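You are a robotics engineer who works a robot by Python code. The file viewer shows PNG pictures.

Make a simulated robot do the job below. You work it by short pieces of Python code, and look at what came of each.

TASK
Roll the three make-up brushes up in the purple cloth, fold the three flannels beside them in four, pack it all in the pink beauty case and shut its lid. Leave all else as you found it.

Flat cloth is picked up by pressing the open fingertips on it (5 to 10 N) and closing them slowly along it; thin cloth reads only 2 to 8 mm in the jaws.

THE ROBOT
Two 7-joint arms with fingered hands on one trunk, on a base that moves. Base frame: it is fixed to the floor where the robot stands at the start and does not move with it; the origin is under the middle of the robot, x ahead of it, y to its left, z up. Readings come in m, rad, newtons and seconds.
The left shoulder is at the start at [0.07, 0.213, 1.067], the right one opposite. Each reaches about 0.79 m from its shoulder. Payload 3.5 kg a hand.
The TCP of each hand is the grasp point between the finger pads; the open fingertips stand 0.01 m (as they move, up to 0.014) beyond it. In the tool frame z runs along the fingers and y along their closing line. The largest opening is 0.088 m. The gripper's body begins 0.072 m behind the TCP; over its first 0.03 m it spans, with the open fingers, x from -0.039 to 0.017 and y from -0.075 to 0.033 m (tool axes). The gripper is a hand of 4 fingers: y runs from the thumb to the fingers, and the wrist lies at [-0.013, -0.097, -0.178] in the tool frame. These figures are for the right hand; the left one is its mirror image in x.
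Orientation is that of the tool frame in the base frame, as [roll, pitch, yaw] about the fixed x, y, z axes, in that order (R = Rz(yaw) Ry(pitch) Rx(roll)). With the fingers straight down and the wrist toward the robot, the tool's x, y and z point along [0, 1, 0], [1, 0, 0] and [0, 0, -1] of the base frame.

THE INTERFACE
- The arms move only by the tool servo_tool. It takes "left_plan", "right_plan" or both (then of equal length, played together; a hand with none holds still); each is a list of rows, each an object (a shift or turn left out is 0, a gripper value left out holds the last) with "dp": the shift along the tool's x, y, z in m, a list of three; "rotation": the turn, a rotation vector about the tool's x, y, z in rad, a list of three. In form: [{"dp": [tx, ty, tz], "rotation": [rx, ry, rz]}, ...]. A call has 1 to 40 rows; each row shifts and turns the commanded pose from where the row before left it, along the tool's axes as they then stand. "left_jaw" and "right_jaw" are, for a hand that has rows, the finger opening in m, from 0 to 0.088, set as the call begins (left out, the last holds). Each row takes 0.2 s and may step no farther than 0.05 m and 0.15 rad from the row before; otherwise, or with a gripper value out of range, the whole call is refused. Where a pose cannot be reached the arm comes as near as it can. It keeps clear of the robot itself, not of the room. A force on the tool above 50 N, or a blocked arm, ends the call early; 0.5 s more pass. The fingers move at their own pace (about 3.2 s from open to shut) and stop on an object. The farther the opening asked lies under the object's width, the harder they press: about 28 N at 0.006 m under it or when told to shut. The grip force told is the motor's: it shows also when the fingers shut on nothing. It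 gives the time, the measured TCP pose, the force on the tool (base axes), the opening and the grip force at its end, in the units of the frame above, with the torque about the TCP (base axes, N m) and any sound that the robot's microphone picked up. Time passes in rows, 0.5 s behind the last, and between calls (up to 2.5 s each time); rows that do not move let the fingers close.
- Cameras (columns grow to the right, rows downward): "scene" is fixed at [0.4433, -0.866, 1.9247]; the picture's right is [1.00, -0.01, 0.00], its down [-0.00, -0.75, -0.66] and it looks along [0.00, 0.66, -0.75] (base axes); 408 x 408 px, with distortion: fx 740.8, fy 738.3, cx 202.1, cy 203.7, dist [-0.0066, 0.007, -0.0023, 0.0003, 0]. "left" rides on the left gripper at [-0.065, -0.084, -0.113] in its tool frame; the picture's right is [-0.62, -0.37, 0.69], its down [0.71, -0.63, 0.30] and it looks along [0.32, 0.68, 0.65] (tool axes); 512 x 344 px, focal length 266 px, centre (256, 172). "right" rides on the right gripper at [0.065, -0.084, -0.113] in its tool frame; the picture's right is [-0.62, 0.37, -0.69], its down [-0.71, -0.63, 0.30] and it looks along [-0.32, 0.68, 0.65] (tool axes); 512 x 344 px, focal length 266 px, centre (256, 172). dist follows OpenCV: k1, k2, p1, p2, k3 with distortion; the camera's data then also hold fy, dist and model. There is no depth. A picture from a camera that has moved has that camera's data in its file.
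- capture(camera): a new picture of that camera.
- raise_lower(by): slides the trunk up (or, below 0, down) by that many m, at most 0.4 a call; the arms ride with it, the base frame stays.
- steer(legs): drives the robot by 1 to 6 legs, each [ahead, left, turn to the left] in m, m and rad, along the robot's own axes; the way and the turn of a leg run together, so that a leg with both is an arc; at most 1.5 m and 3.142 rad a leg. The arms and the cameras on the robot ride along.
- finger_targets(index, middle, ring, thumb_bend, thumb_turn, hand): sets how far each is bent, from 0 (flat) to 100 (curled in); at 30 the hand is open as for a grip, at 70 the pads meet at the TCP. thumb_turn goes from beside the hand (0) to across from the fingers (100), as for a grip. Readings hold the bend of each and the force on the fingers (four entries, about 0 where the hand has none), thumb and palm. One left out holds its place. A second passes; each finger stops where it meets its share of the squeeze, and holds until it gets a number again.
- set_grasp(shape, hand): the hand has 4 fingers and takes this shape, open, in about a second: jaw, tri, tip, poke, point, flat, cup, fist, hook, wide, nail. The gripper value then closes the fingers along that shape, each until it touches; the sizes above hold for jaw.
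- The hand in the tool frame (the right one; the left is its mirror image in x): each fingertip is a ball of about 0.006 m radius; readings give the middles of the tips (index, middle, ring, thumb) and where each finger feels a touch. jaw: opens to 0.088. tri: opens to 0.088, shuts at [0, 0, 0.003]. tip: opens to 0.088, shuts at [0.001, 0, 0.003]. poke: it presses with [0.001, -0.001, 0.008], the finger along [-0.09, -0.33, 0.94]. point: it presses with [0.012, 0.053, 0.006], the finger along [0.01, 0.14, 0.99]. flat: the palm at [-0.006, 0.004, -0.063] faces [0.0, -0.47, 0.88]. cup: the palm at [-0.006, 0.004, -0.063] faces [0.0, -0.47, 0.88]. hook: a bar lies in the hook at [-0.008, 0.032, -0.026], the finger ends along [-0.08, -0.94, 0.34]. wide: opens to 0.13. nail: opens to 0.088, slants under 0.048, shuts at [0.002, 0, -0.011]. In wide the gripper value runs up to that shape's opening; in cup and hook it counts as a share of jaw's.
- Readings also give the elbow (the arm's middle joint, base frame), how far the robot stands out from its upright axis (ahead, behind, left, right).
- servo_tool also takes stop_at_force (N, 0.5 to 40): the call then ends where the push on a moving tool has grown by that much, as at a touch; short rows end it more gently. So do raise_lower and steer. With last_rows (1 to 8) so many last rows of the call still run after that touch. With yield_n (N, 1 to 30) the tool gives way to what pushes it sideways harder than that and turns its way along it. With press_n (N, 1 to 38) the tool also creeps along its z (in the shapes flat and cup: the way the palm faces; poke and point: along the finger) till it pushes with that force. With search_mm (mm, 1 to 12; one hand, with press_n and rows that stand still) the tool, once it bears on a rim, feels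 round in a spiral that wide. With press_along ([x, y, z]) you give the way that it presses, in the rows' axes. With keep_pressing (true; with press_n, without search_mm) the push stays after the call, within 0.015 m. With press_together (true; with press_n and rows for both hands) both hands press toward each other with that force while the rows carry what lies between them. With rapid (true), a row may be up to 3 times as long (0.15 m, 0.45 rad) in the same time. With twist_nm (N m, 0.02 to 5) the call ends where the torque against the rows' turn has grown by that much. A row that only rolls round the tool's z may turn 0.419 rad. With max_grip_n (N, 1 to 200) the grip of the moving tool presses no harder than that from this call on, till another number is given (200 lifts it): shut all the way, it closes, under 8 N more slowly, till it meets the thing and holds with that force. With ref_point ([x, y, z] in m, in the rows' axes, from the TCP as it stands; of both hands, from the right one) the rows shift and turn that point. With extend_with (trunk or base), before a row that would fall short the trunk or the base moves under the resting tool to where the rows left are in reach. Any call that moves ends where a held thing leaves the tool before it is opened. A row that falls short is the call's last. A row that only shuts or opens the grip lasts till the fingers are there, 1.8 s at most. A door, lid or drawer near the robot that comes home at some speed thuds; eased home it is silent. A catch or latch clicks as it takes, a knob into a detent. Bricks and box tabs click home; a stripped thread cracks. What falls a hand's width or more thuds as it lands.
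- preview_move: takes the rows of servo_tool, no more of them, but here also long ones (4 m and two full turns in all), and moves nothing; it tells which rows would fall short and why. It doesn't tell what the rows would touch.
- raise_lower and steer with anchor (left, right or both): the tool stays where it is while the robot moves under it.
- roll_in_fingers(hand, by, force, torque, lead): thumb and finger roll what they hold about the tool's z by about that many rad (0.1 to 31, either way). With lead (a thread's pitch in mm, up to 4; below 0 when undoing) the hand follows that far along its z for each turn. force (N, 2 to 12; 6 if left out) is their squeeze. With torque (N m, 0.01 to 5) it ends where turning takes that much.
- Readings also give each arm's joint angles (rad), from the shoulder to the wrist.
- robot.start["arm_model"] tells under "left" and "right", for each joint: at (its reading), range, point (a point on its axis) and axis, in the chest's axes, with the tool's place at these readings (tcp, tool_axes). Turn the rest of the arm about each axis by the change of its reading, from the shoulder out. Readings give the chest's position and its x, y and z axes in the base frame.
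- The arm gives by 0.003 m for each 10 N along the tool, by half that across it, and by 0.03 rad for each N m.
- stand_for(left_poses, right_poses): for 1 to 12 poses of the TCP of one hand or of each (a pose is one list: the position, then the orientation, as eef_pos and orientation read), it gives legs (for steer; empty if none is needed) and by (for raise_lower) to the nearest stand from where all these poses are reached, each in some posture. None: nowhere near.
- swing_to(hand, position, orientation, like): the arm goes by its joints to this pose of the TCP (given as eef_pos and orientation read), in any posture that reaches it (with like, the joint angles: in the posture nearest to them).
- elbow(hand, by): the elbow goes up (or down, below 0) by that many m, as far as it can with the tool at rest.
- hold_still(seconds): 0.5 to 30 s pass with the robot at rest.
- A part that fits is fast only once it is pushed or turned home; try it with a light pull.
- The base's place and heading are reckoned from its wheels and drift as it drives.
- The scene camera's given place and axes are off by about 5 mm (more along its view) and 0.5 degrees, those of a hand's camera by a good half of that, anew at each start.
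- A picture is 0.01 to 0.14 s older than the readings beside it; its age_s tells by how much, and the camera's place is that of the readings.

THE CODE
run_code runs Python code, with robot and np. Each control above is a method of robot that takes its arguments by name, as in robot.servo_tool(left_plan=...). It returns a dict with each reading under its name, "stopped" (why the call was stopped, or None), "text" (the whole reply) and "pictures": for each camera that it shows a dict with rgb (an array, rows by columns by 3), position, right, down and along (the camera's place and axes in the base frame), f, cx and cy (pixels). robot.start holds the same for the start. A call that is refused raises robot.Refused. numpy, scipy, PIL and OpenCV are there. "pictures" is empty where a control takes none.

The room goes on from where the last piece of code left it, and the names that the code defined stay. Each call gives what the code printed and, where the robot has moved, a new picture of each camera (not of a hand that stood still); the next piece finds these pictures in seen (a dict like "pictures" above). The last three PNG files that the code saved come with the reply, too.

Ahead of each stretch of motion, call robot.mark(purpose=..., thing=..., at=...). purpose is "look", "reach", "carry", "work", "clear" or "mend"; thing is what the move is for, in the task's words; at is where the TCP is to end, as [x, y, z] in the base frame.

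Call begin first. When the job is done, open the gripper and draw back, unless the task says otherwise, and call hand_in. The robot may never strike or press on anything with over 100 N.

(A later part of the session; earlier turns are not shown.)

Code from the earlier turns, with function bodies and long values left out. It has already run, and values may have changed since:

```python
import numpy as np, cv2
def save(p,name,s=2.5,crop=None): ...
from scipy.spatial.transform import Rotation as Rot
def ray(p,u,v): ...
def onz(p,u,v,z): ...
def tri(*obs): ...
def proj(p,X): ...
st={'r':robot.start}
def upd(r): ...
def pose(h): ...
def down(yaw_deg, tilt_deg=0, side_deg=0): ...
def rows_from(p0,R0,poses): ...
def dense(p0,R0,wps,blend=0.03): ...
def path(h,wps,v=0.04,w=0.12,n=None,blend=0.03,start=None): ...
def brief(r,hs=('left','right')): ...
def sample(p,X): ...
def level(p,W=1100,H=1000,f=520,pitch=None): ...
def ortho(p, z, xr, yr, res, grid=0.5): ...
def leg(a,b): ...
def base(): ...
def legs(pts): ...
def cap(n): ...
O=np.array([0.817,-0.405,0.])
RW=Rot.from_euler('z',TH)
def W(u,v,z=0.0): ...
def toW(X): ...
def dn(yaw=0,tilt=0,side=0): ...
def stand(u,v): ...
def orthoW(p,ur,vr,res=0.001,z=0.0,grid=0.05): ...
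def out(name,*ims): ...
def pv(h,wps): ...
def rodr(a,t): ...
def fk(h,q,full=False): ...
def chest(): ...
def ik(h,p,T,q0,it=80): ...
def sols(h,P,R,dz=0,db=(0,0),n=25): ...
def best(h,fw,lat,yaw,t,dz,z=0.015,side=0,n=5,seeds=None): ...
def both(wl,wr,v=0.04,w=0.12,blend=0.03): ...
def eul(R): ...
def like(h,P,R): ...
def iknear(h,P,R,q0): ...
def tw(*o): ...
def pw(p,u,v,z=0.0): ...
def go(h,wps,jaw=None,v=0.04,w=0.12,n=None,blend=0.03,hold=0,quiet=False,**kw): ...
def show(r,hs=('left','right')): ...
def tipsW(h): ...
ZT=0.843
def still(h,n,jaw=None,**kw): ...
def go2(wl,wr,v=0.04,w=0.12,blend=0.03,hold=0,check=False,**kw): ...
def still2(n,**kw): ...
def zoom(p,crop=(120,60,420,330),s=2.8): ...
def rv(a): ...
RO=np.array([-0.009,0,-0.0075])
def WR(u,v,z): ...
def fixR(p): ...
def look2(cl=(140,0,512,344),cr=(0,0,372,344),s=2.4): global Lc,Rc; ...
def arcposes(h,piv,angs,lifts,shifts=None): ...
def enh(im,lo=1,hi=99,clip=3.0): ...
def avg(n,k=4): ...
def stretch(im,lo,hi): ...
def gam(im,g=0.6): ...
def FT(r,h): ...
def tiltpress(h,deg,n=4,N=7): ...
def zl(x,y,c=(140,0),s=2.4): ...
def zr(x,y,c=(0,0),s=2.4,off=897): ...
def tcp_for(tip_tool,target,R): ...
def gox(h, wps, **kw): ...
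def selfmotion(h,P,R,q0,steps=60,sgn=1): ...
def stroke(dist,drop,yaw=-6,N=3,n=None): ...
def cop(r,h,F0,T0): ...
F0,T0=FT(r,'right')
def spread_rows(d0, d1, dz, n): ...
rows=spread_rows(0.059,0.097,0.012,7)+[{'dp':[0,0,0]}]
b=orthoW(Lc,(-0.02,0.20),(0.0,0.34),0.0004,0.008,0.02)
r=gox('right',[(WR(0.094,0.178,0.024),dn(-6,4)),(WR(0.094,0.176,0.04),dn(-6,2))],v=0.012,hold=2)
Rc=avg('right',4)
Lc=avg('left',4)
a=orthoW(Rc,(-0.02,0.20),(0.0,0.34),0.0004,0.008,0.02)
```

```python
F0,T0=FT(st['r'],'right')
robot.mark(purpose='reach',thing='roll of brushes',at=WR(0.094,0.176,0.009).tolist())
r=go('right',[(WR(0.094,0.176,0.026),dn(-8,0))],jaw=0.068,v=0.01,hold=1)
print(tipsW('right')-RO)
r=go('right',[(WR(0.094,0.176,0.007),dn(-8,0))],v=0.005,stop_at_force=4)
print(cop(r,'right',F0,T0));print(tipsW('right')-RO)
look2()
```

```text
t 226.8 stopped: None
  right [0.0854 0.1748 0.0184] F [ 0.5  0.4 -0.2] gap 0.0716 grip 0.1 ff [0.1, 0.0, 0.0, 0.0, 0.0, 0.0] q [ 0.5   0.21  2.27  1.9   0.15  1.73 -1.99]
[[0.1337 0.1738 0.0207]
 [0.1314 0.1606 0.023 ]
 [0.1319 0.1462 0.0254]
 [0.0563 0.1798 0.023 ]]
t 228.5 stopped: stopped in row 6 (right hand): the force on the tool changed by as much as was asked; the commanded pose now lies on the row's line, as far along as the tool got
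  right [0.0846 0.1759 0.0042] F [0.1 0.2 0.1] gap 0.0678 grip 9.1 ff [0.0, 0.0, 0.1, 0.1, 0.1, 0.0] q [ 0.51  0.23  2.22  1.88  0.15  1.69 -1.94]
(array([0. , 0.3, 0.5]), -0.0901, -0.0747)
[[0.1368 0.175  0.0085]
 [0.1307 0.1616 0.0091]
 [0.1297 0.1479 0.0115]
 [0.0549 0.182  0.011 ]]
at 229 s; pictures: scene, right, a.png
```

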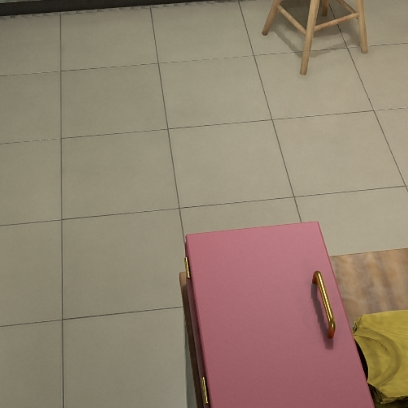

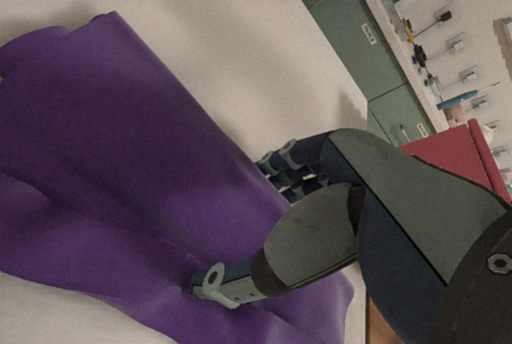

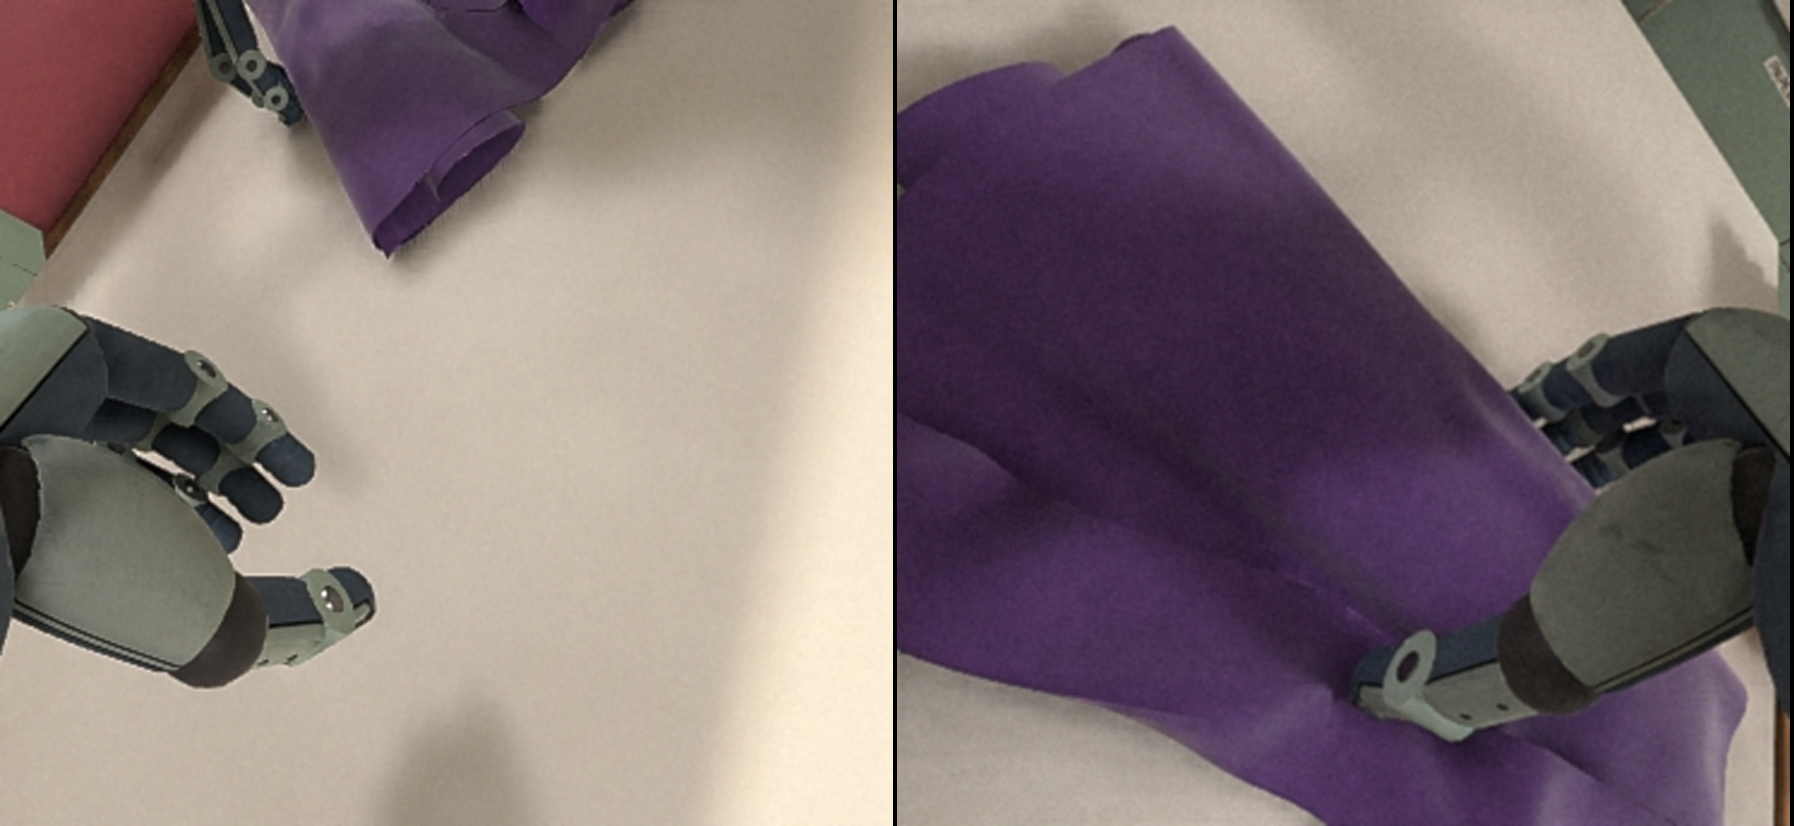

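```python
robot.mark(purpose='work',thing='roll of brushes',at=WR(0.094,0.176,0.009).tolist())
r=still('right',3,press_n=2.5)
print(cop(r,'right',F0,T0));print(tipsW('right')-RO)
r=still('right',8,jaw=0.02,max_grip_n=15)
print(cop(r,'right',F0,T0));print(tipsW('right')-RO,st['r']['right_bend'],st['r']['right_touch'])
look2()
```

```text
t 229.6 stopped: None
  right [0.0853 0.1758 0.0026] F [ 0.5 -0.2  2.7] gap 0.0683 grip 0.0 ff [0.0, 0.1, 0.0, 0.0, 0.0, 0.0] q [ 0.51  0.23  2.23  1.88  0.15  1.68 -1.94]
(array([ 0.4, -0.1,  3.1]), -0.0488, 0.0094)
[[0.1345 0.175  0.0066]
 [0.1331 0.1609 0.0071]
 [0.1304 0.1478 0.0097]
 [0.0507 0.1829 0.0083]]
t 232.5 stopped: None
  right [0.0858 0.1755 0.0035] F [1.2 0.2 3.6] gap 0.0151 grip 0.1 ff [0.1, 0.0, 0.0, 0.1, 0.0, 0.0] q [ 0.52  0.23  2.23  1.88  0.15  1.68 -1.94]
(array([1.2, 0.4, 4. ]), -0.0259, -0.0054)
[[0.1073 0.1789 0.0084]
 [0.1027 0.165  0.0081]
 [0.0983 0.1515 0.01  ]
 [0.0788 0.1788 0.009 ]] [65.0, 67.0, 69.0, 60.0, 100.0] [None, [-0.0068, 0.0628, 0.0054], None, None]
at 233 s; pictures: scene, right, a.png
```

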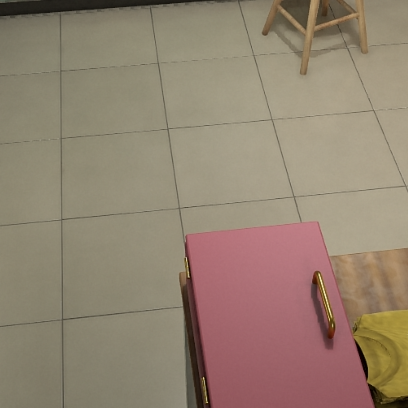

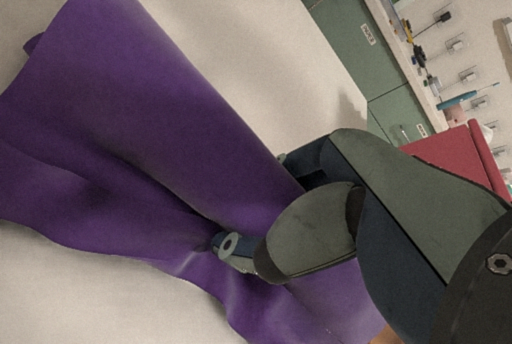

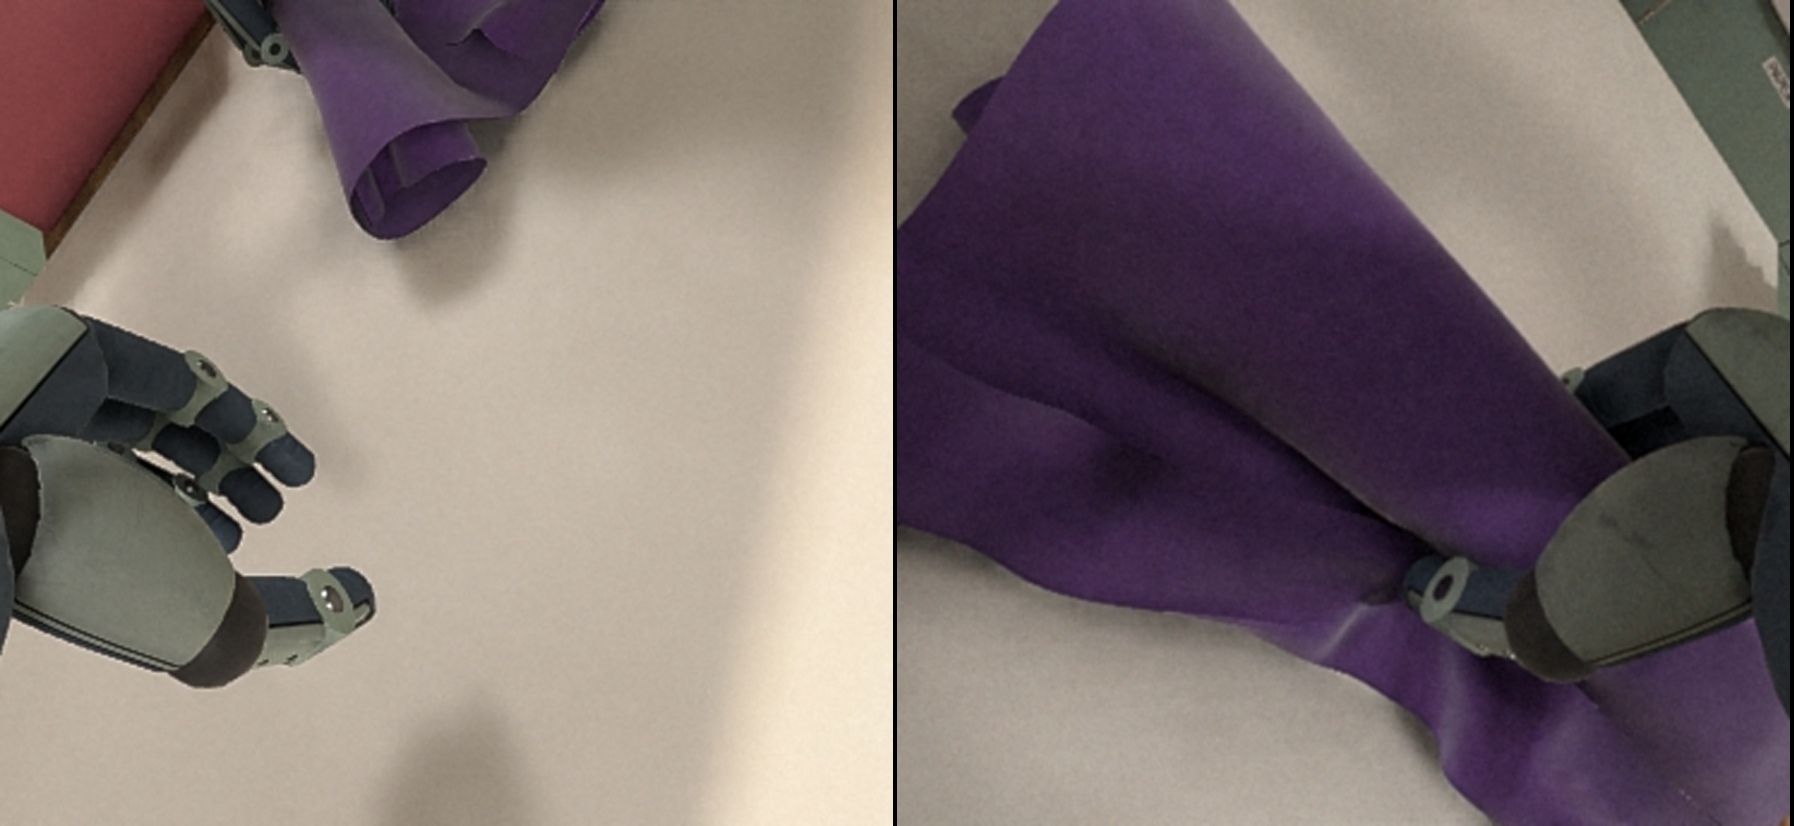

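```python
r=still('right',3,jaw=0.0,max_grip_n=12)
print(tipsW('right')-RO,st['r']['right_bend'])
robot.mark(purpose='work',thing='roll of brushes',at=WR(0.105,0.176,0.04).tolist())
r=go('right',[(WR(0.096,0.176,0.02),dn(-8,1)),(WR(0.108,0.176,0.04),dn(-7,6))],v=0.008)
print(cop(r,'right',F0,T0))
look2()
```

```text
t 233.6 stopped: None
  right [0.0854 0.1757 0.0035] F [ 0.6 -0.1  3.9] gap 0.013 grip 12.5 ff [0.3, 0.5, 0.1, 0.1, 0.5, 0.0] q [ 0.51  0.23  2.23  1.88  0.15  1.68 -1.94]
[[0.1057 0.1791 0.0071]
 [0.1008 0.1657 0.0083]
 [0.0979 0.1516 0.01  ]
 [0.0791 0.179  0.0094]] [66.0, 68.0, 69.0, 60.0, 100.0]
t 235.4 stopped: None
  right [0.0984 0.1756 0.0305] F [ 0.3  0.2 -1. ] gap 0.0116 grip 12.2 ff [0.2, 0.6, 0.1, 0.1, 0.7, 0.0] q [ 0.6   0.27  2.16  1.92  0.16  1.69 -1.88]
(array([ 0.2,  0.3, -0.6]), 0.0429, 0.0495)
at 236 s; pictures: scene, right, a.png
```

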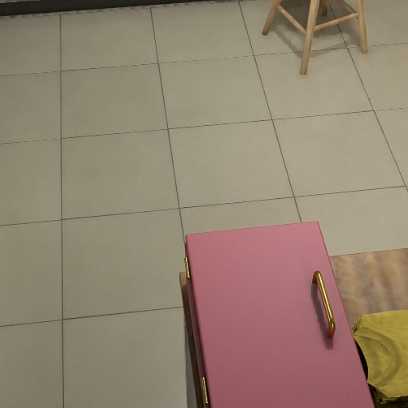

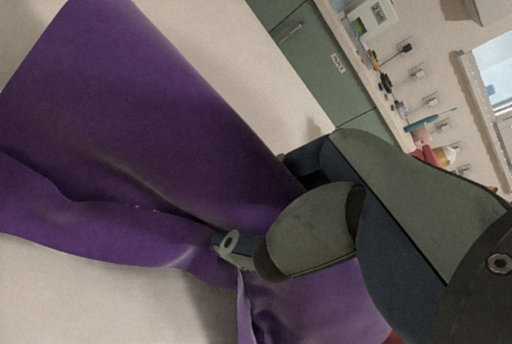

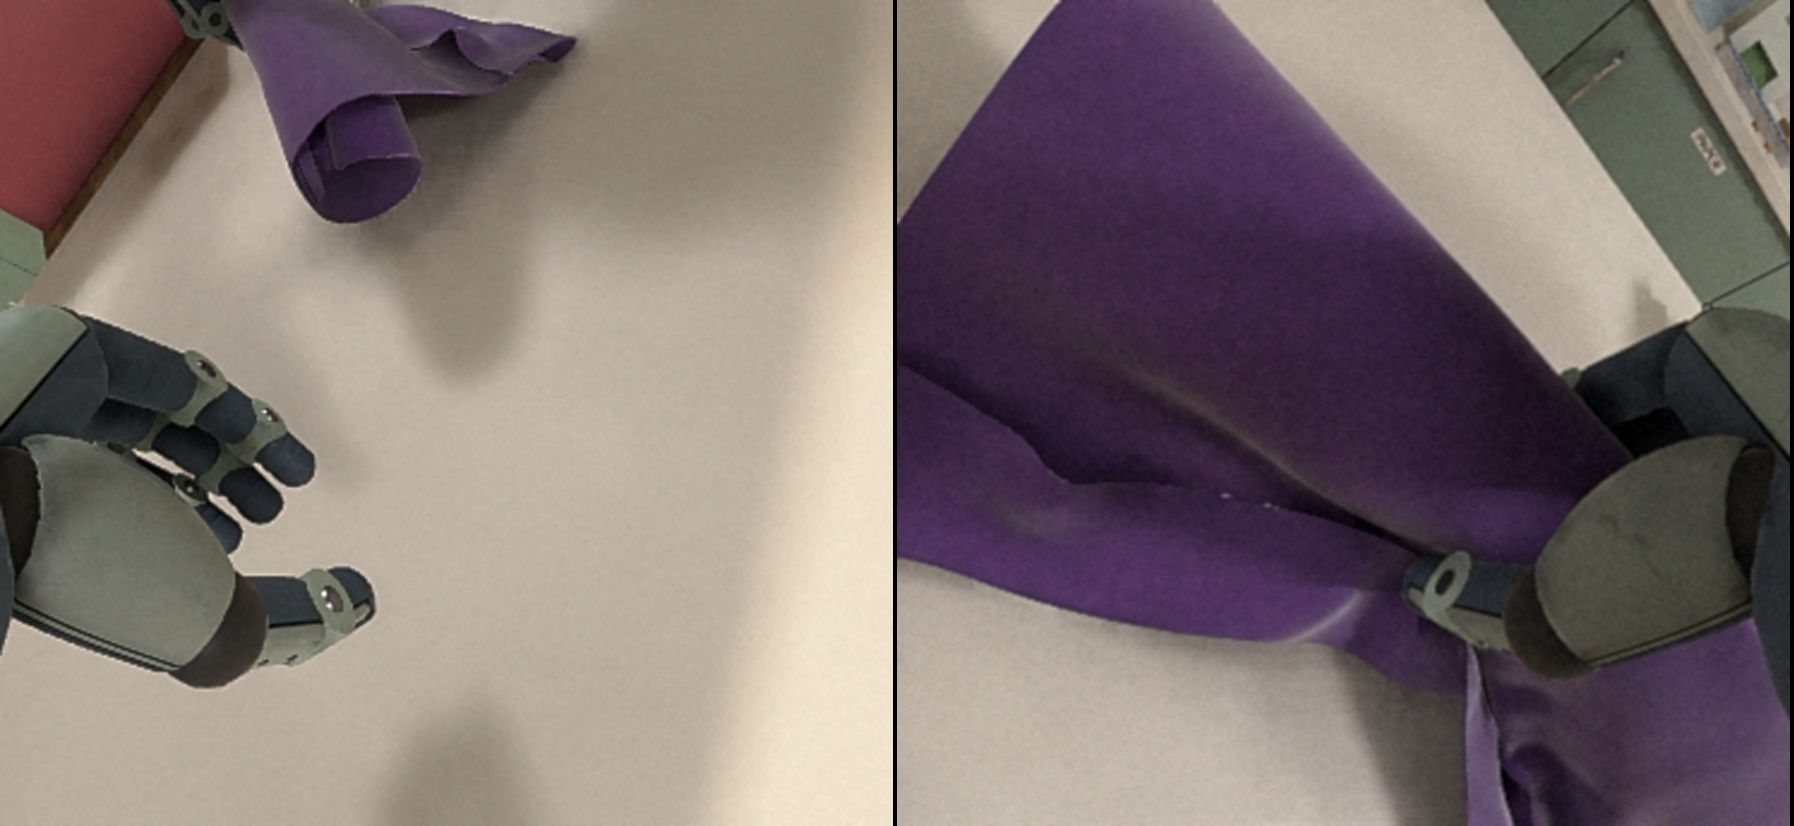

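```python
wps=[(WR(0.15,0.176,0.07),dn(-4,18)),(WR(0.215,0.176,0.085),dn(0,35))]
print(robot.preview_move(right_plan=path('right',wps,v=0.02,w=0.08))['text'][:300])
robot.mark(purpose='work',thing='roll of brushes',at=wps[-1][0].tolist())
r=go('right',wps,v=0.02,w=0.08)
look2()
```

```text
every row is in reach
right fingertips at the last pose, as now bent (base frame): [[0.626, -0.612, 0.924], [0.625, -0.597, 0.923], [0.626, -0.583, 0.924], [0.647, -0.606, 0.91]]
t 238.0 stopped: None
  right [0.2062 0.1763 0.0782] F [ 0.2  0.2 -0.6] gap 0.0113 grip 12.2 ff [1.6, 0.7, 0.1, 0.1, 0.7, 0.0] q [ 1.37  0.38  1.23  1.75 -0.09  1.35 -1.34]
at 238 s; pictures: scene, right, a.png
```

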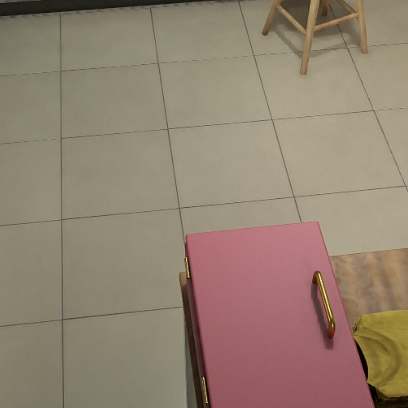

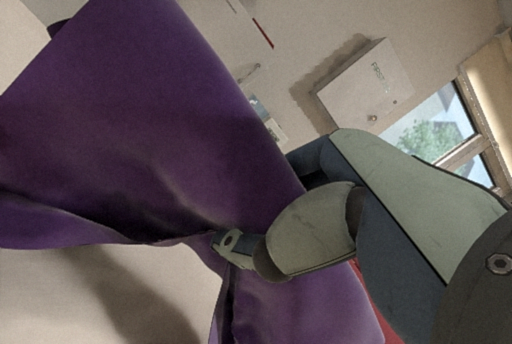

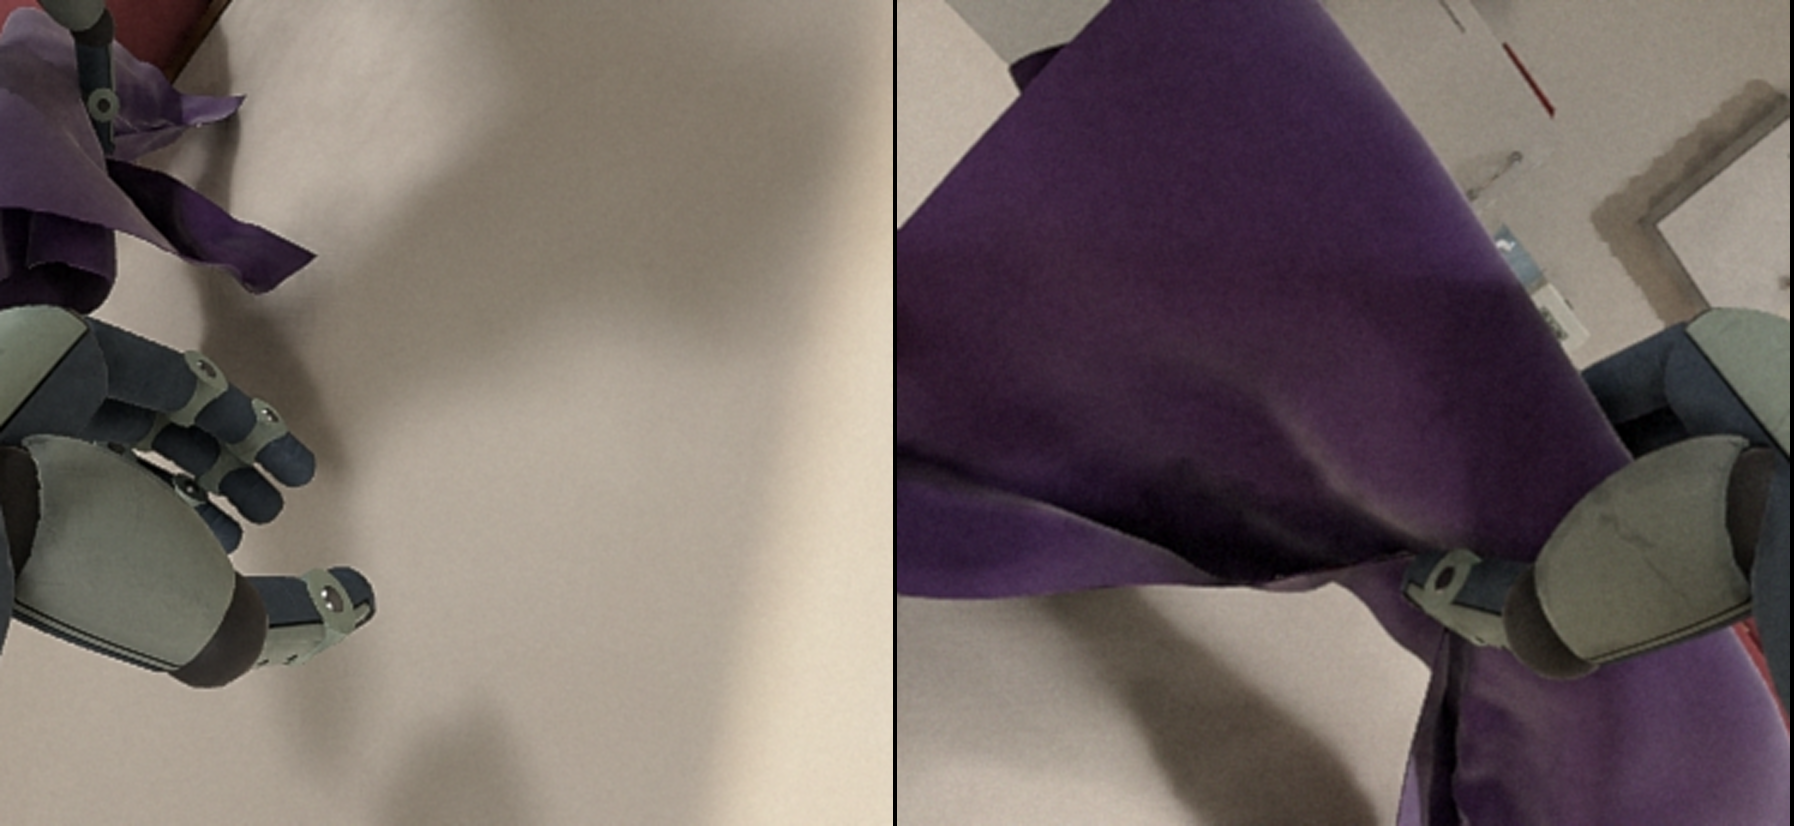

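```python
Rc=avg('right',4);Lc=avg('left',4)
out('a.png',gam(zoom(Lc,(40,0,320,200),3.6)),gam(zoom(Rc,(0,0,512,344),1.8)))
# side view: project the left picture on the plane v=0.29 (the roll's left end)
def orthoV(p,v,ur,zr,res=0.0004,grid=0.02):
    us=np.arange(ur[1],ur[0],-res);zs=np.arange(zr[1],zr[0],-res)
    U,Z=np.meshgrid(us,zs);X=O+RW.apply(np.c_[U.ravel(),np.full(U.size,v),np.zeros(U.size)]);X[:,2]=ZT+Z.ravel()
    im=gam(sample(p,X.reshape(U.shape+(3,)))).copy();ov=im.copy()
    for g in np.arange(np.ceil(ur[0]/grid)*grid,ur[1],grid):
        k=int(round((ur[1]-g)/res));cv2.line(ov,(k,0),(k,im.shape[0]),(0,255,255),1);cv2.putText(im,'%.2f'%g,(k+2,14),0,0.45,(255,0,0),1)
    for g in np.arange(np.ceil(zr[0]/grid)*grid,zr[1],grid):
        k=int(round((zr[1]-g)/res));cv2.line(ov,(0,k),(im.shape[1],k),(0,255,255),1);cv2.putText(im,'z%.2f'%g,(2,k-3),0,0.45,(255,0,0),1)
    return cv2.addWeighted(im,0.75,ov,0.25,0)
out('b.png',orthoV(Lc,0.29,(0.08,0.30),(-0.02,0.16)),orthoV(Lc,0.07,(0.08,0.30),(-0.02,0.16)))
print(toW(Lc['position']),toW(Rc['position']))
```

```text
[0.1183 0.4785 0.1728] [0.0817 0.241  0.1308]
at 238 s; pictures: a.png, b.png
```

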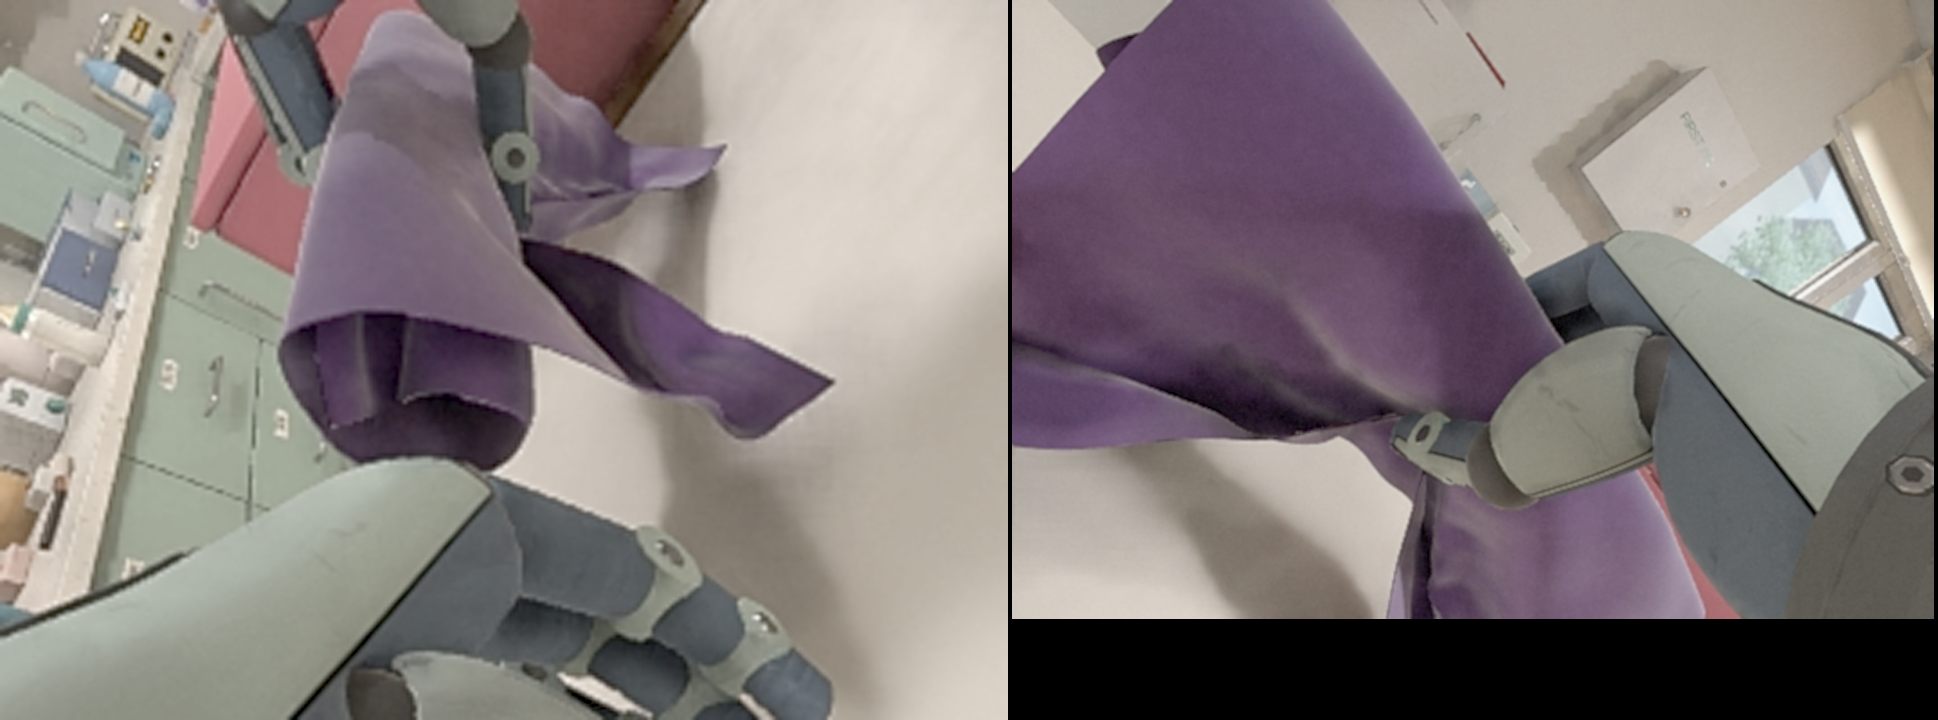

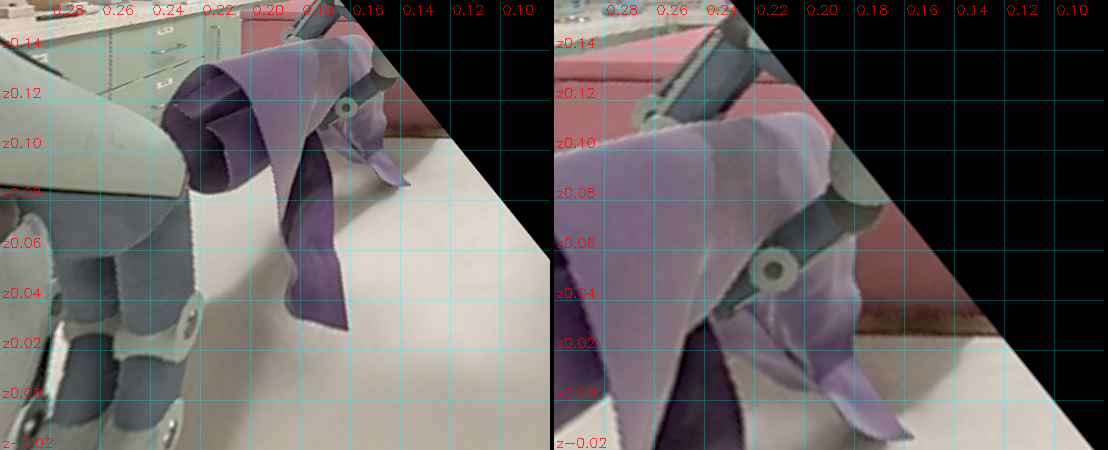

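```python
wps=[(WR(0.205,0.176,0.068),dn(0,45)),(WR(0.175,0.176,0.047),dn(0,48)),(WR(0.145,0.176,0.034),dn(0,45))]
print(robot.preview_move(right_plan=path('right',wps,v=0.012,w=0.08))['text'][:300])
robot.mark(purpose='work',thing='roll of brushes',at=wps[-1][0].tolist())
r=go('right',wps,v=0.012,w=0.08)
print(tipsW('right')-RO)
Rc=avg('right',4);Lc=avg('left',4)
out('a.png',gam(zoom(Lc,(100,0,380,200),3.6)),gam(zoom(Rc,(0,0,512,344),1.8)))
out('b.png',orthoV(Lc,0.29,(0.04,0.26),(-0.02,0.12)),orthoV(Lc,0.07,(0.04,0.26),(-0.02,0.12)))
```

```text
every row is in reach
right fingertips at the last pose, as now bent (base frame): [[0.696, -0.603, 0.874], [0.695, -0.588, 0.873], [0.697, -0.574, 0.872], [0.714, -0.598, 0.856]]
t 240.6 stopped: None
  right [0.1365 0.1765 0.0265] F [ 0.6 -0.1 -0.9] gap 0.0113 grip 12.0 ff [1.7, 0.6, 0.1, 0.0, 0.7, 0.0] q [ 1.56  0.02  0.55  1.81 -0.4   1.7  -0.95]
[[0.1558 0.1815 0.0388]
 [0.1535 0.166  0.0375]
 [0.1496 0.1523 0.0372]
 [0.1355 0.1782 0.0216]]
at 241 s; pictures: scene, right, a.png, b.png
```

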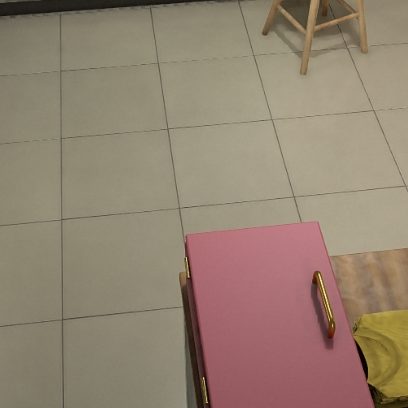

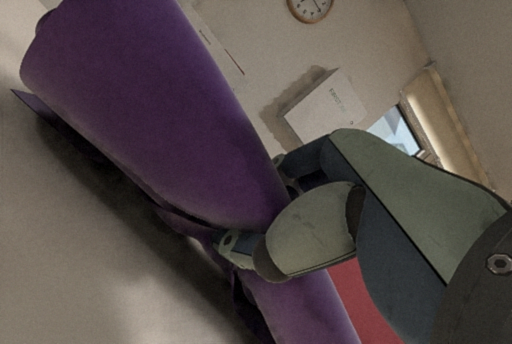

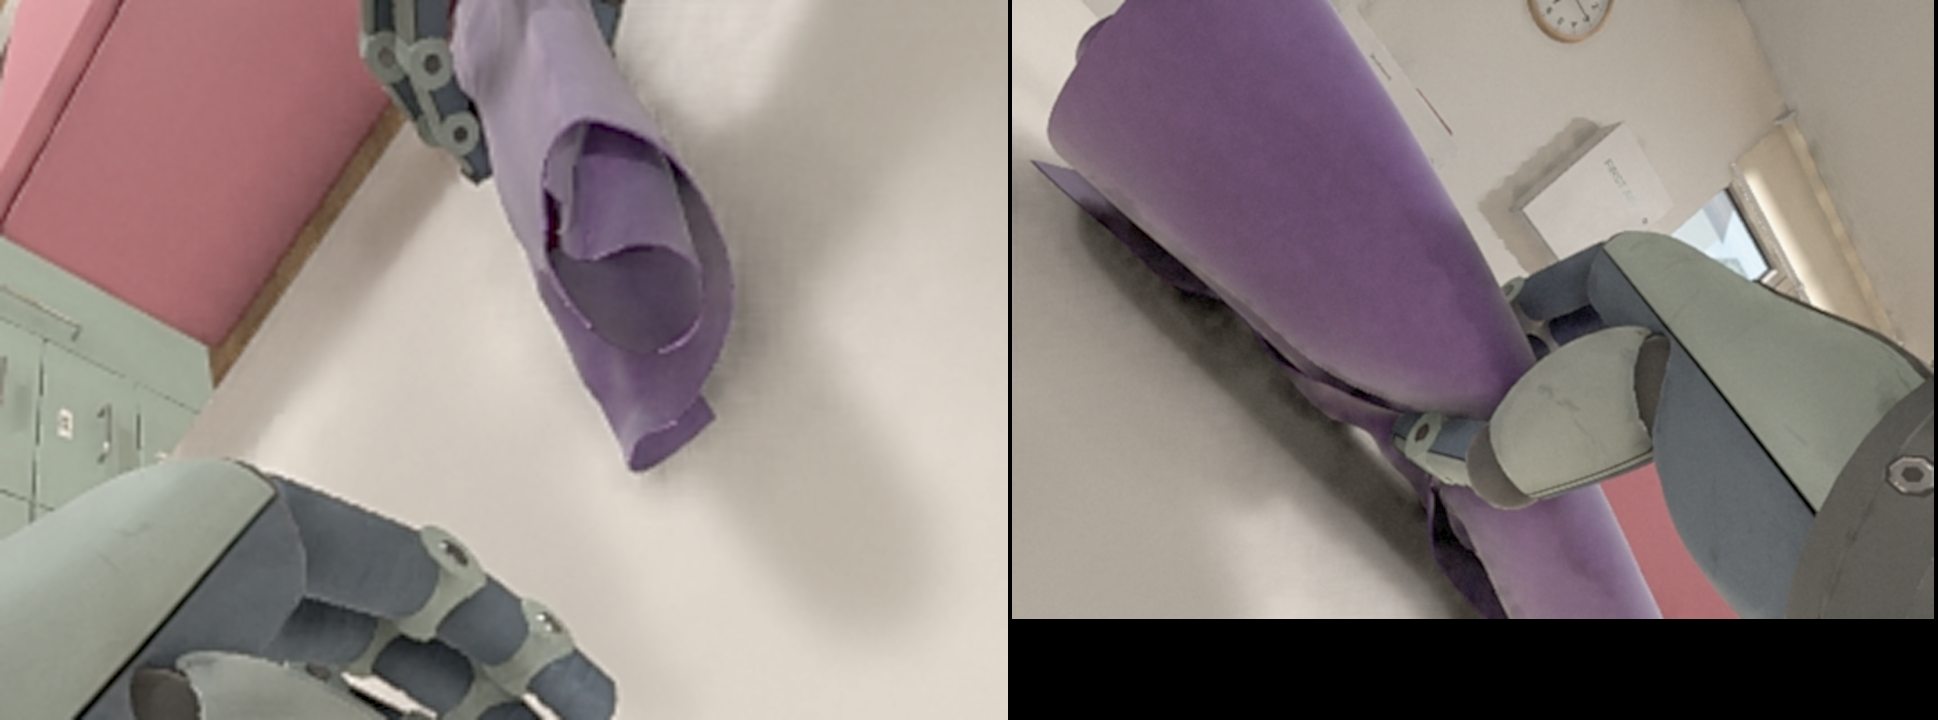

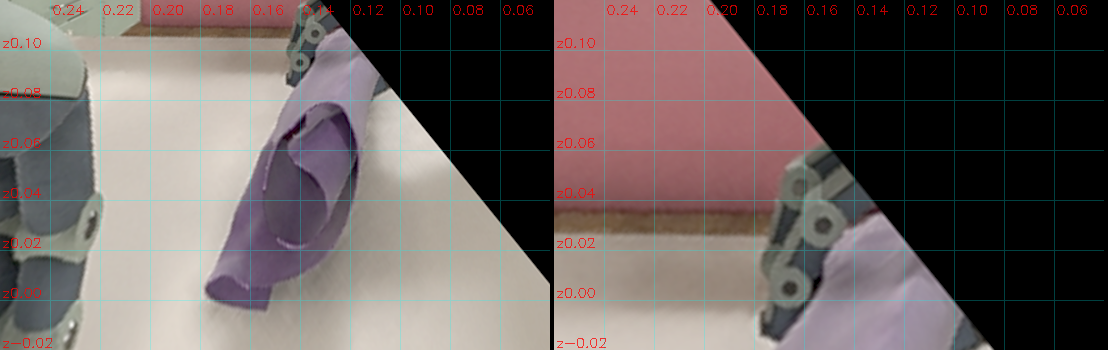

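```python
Lc=avg('left',10)
out('a.png',gam(zoom(Lc,(225,15,315,135),8)))
```

```text
at 241 s; pictures: a.png
```

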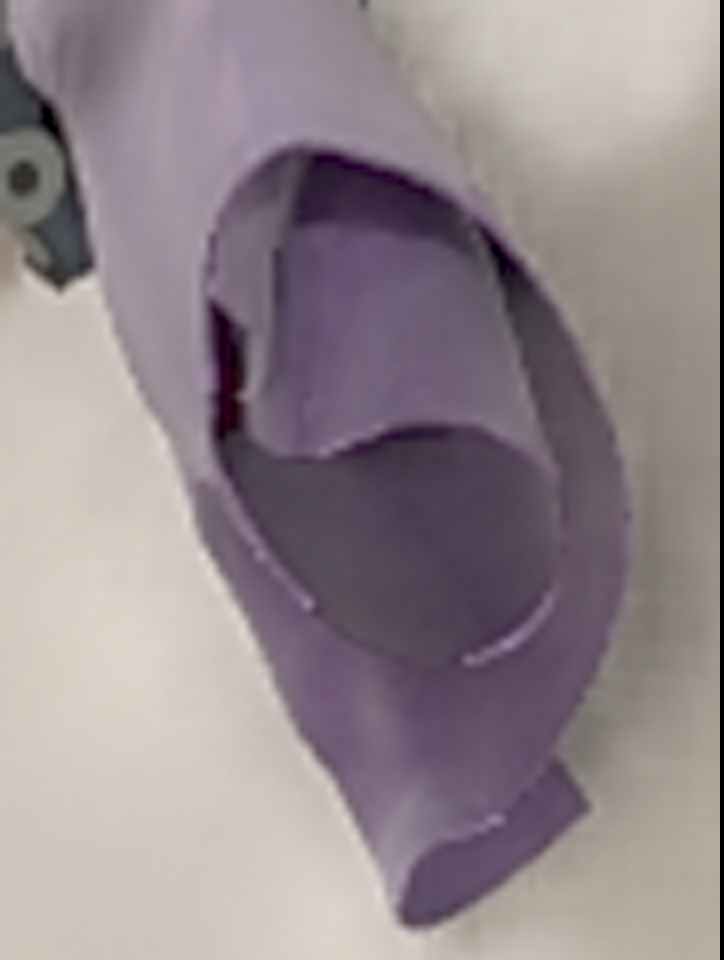

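```python
R1=dn(0,16)
P1=tcp_for(st['r']['right_fingertips'][3],WR(0.133,0.178,0.014),R1)
print(toW(P1)-RO)
robot.mark(purpose='carry',thing='roll of brushes',at=P1.tolist())
r=go('right',[(P1,R1)],v=0.01,w=0.08)
robot.mark(purpose='clear',thing='roll of brushes',at=(P1+[0,0,0.06]).tolist())
r=gox('right',[(P1+[0,0,0.004],dn(0,12))],jaw=0.07,n=9)
print(tipsW('right')-RO)
look2()
```

```text
[0.1477 0.1762 0.02  ]
t 243.0 stopped: None
  right [0.1385 0.1755 0.012 ] F [ 0.1 -0.  -0.3] gap 0.0113 grip 11.5 ff [1.9, 0.6, 0.2, 0.1, 0.9, 0.1] q [ 0.85  0.42  1.8   1.83  0.06  1.4  -1.71]
t 244.9 stopped: None
  right [0.1389 0.1764 0.0166] F [ 0.2  0.1 -0.2] gap 0.0702 grip 0.1 ff [0.1, 0.1, 0.0, 0.0, 0.0, 0.1] q [ 0.71  0.36  2.05  1.81  0.19  1.43 -1.83]
[[0.1884 0.1812 0.0284]
 [0.1891 0.1675 0.0286]
 [0.188  0.1539 0.0324]
 [0.1067 0.1764 0.0132]]
at 245 s; pictures: scene, right, a.png
```

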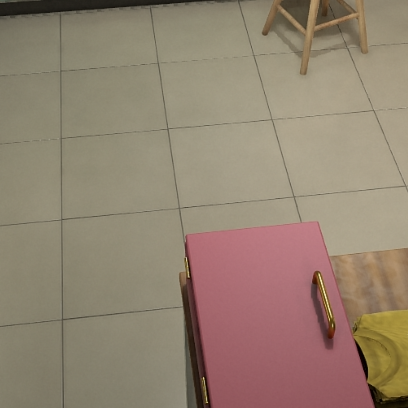

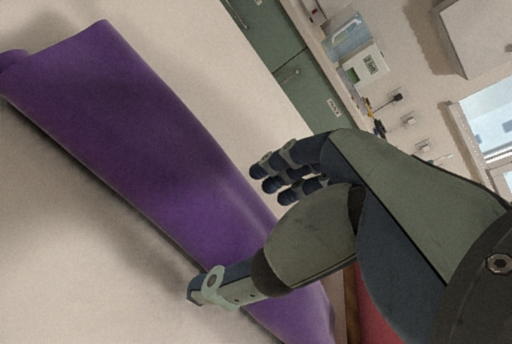

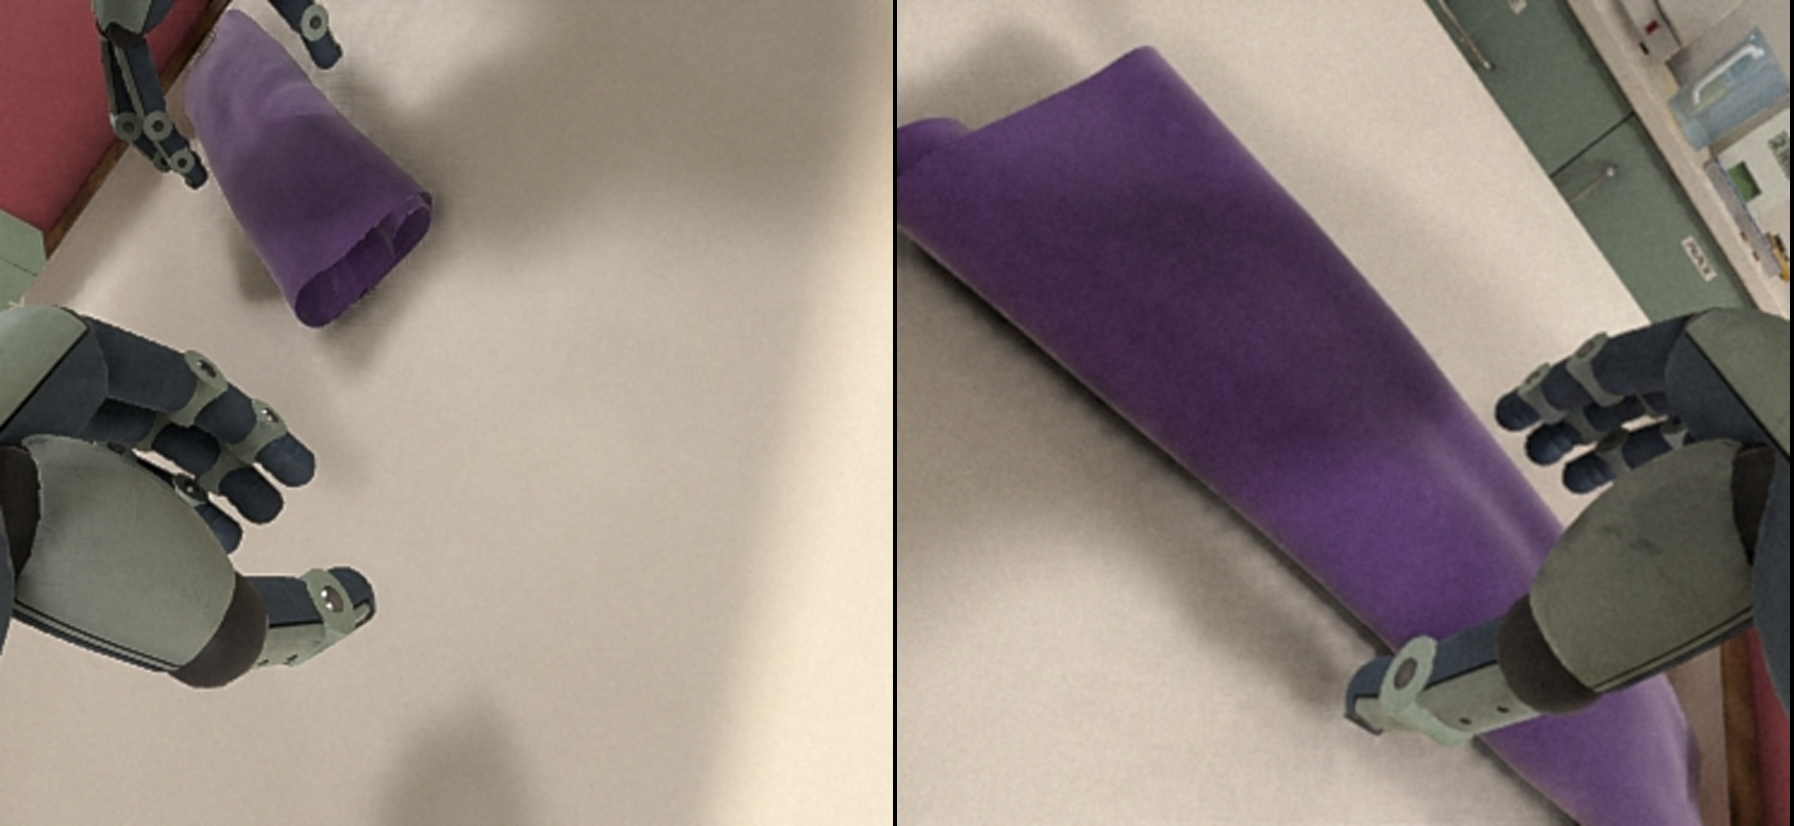

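```python
Lc=avg('left',8);Rc=avg('right',4)
out('a.png',gam(zoom(Lc,(240,55,340,150),8)),gam(orthoW(Rc,(0.04,0.26),(0.0,0.34),0.0004,0.012,0.02)))
```

```text
at 245 s; pictures: a.png
```

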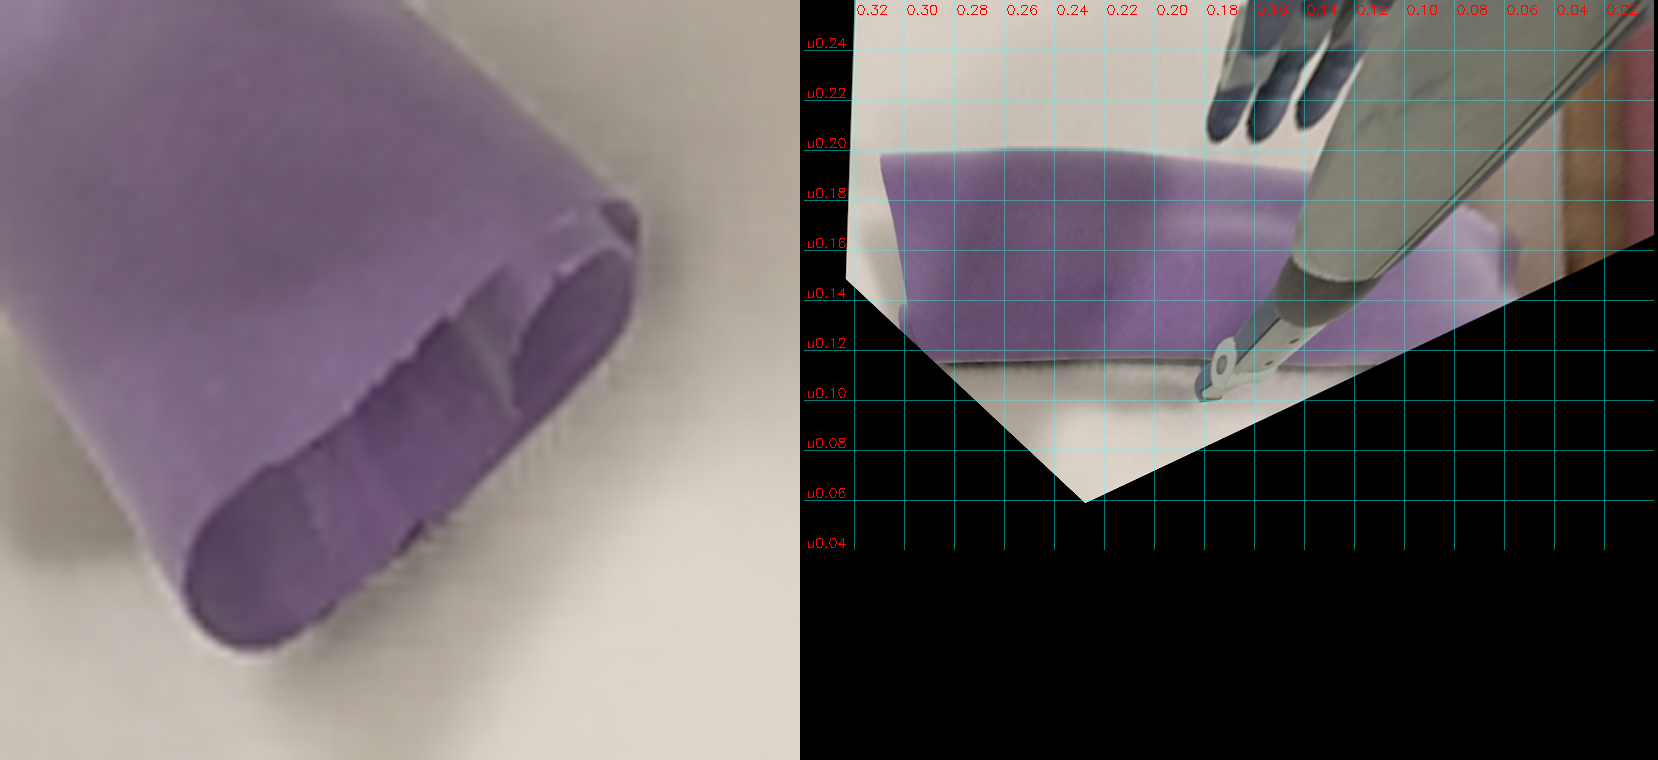

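```python
robot.mark(purpose='reach',thing='roll of brushes',at=WR(0.154,0.166,0.010).tolist())
r=go('right',[(WR(0.154,0.166,0.028),dn(-3,0))],jaw=0.08,v=0.01,w=0.08,hold=1)
print(tipsW('right')-RO)
F0,T0=FT(r,'right')
r=go('right',[(WR(0.154,0.166,0.0085),dn(-3,0))],v=0.005,stop_at_force=4)
print(cop(r,'right',F0,T0));print(tipsW('right')-RO)
look2()
```

```text
t 246.3 stopped: None
  right [0.1447 0.1664 0.0199] F [ 0.4 -0.1  0. ] gap 0.0797 grip 0.1 ff [0.0, 0.1, 0.0, 0.1, 0.0, 0.0] q [ 0.54  0.12  2.48  1.71  0.35  1.57 -2.08]
[[0.1996 0.1695 0.0236]
 [0.1986 0.1547 0.0237]
 [0.1986 0.1411 0.0273]
 [0.1065 0.1679 0.0265]]
t 247.9 stopped: None
  right [0.1453 0.1661 0.0017] F [0.1 0.3 0.3] gap 0.0797 grip 0.1 ff [0.1, 0.0, 0.0, 0.0, 0.5, 0.0] q [ 0.54  0.16  2.43  1.68  0.33  1.51 -2.03]
(array([-0.2,  0.4,  0.3]), 0.0569, -0.1537)
[[0.2002 0.1693 0.006 ]
 [0.1992 0.1545 0.0059]
 [0.1991 0.1409 0.0094]
 [0.1071 0.1676 0.0077]]
at 248 s; pictures: scene, right, a.png
```

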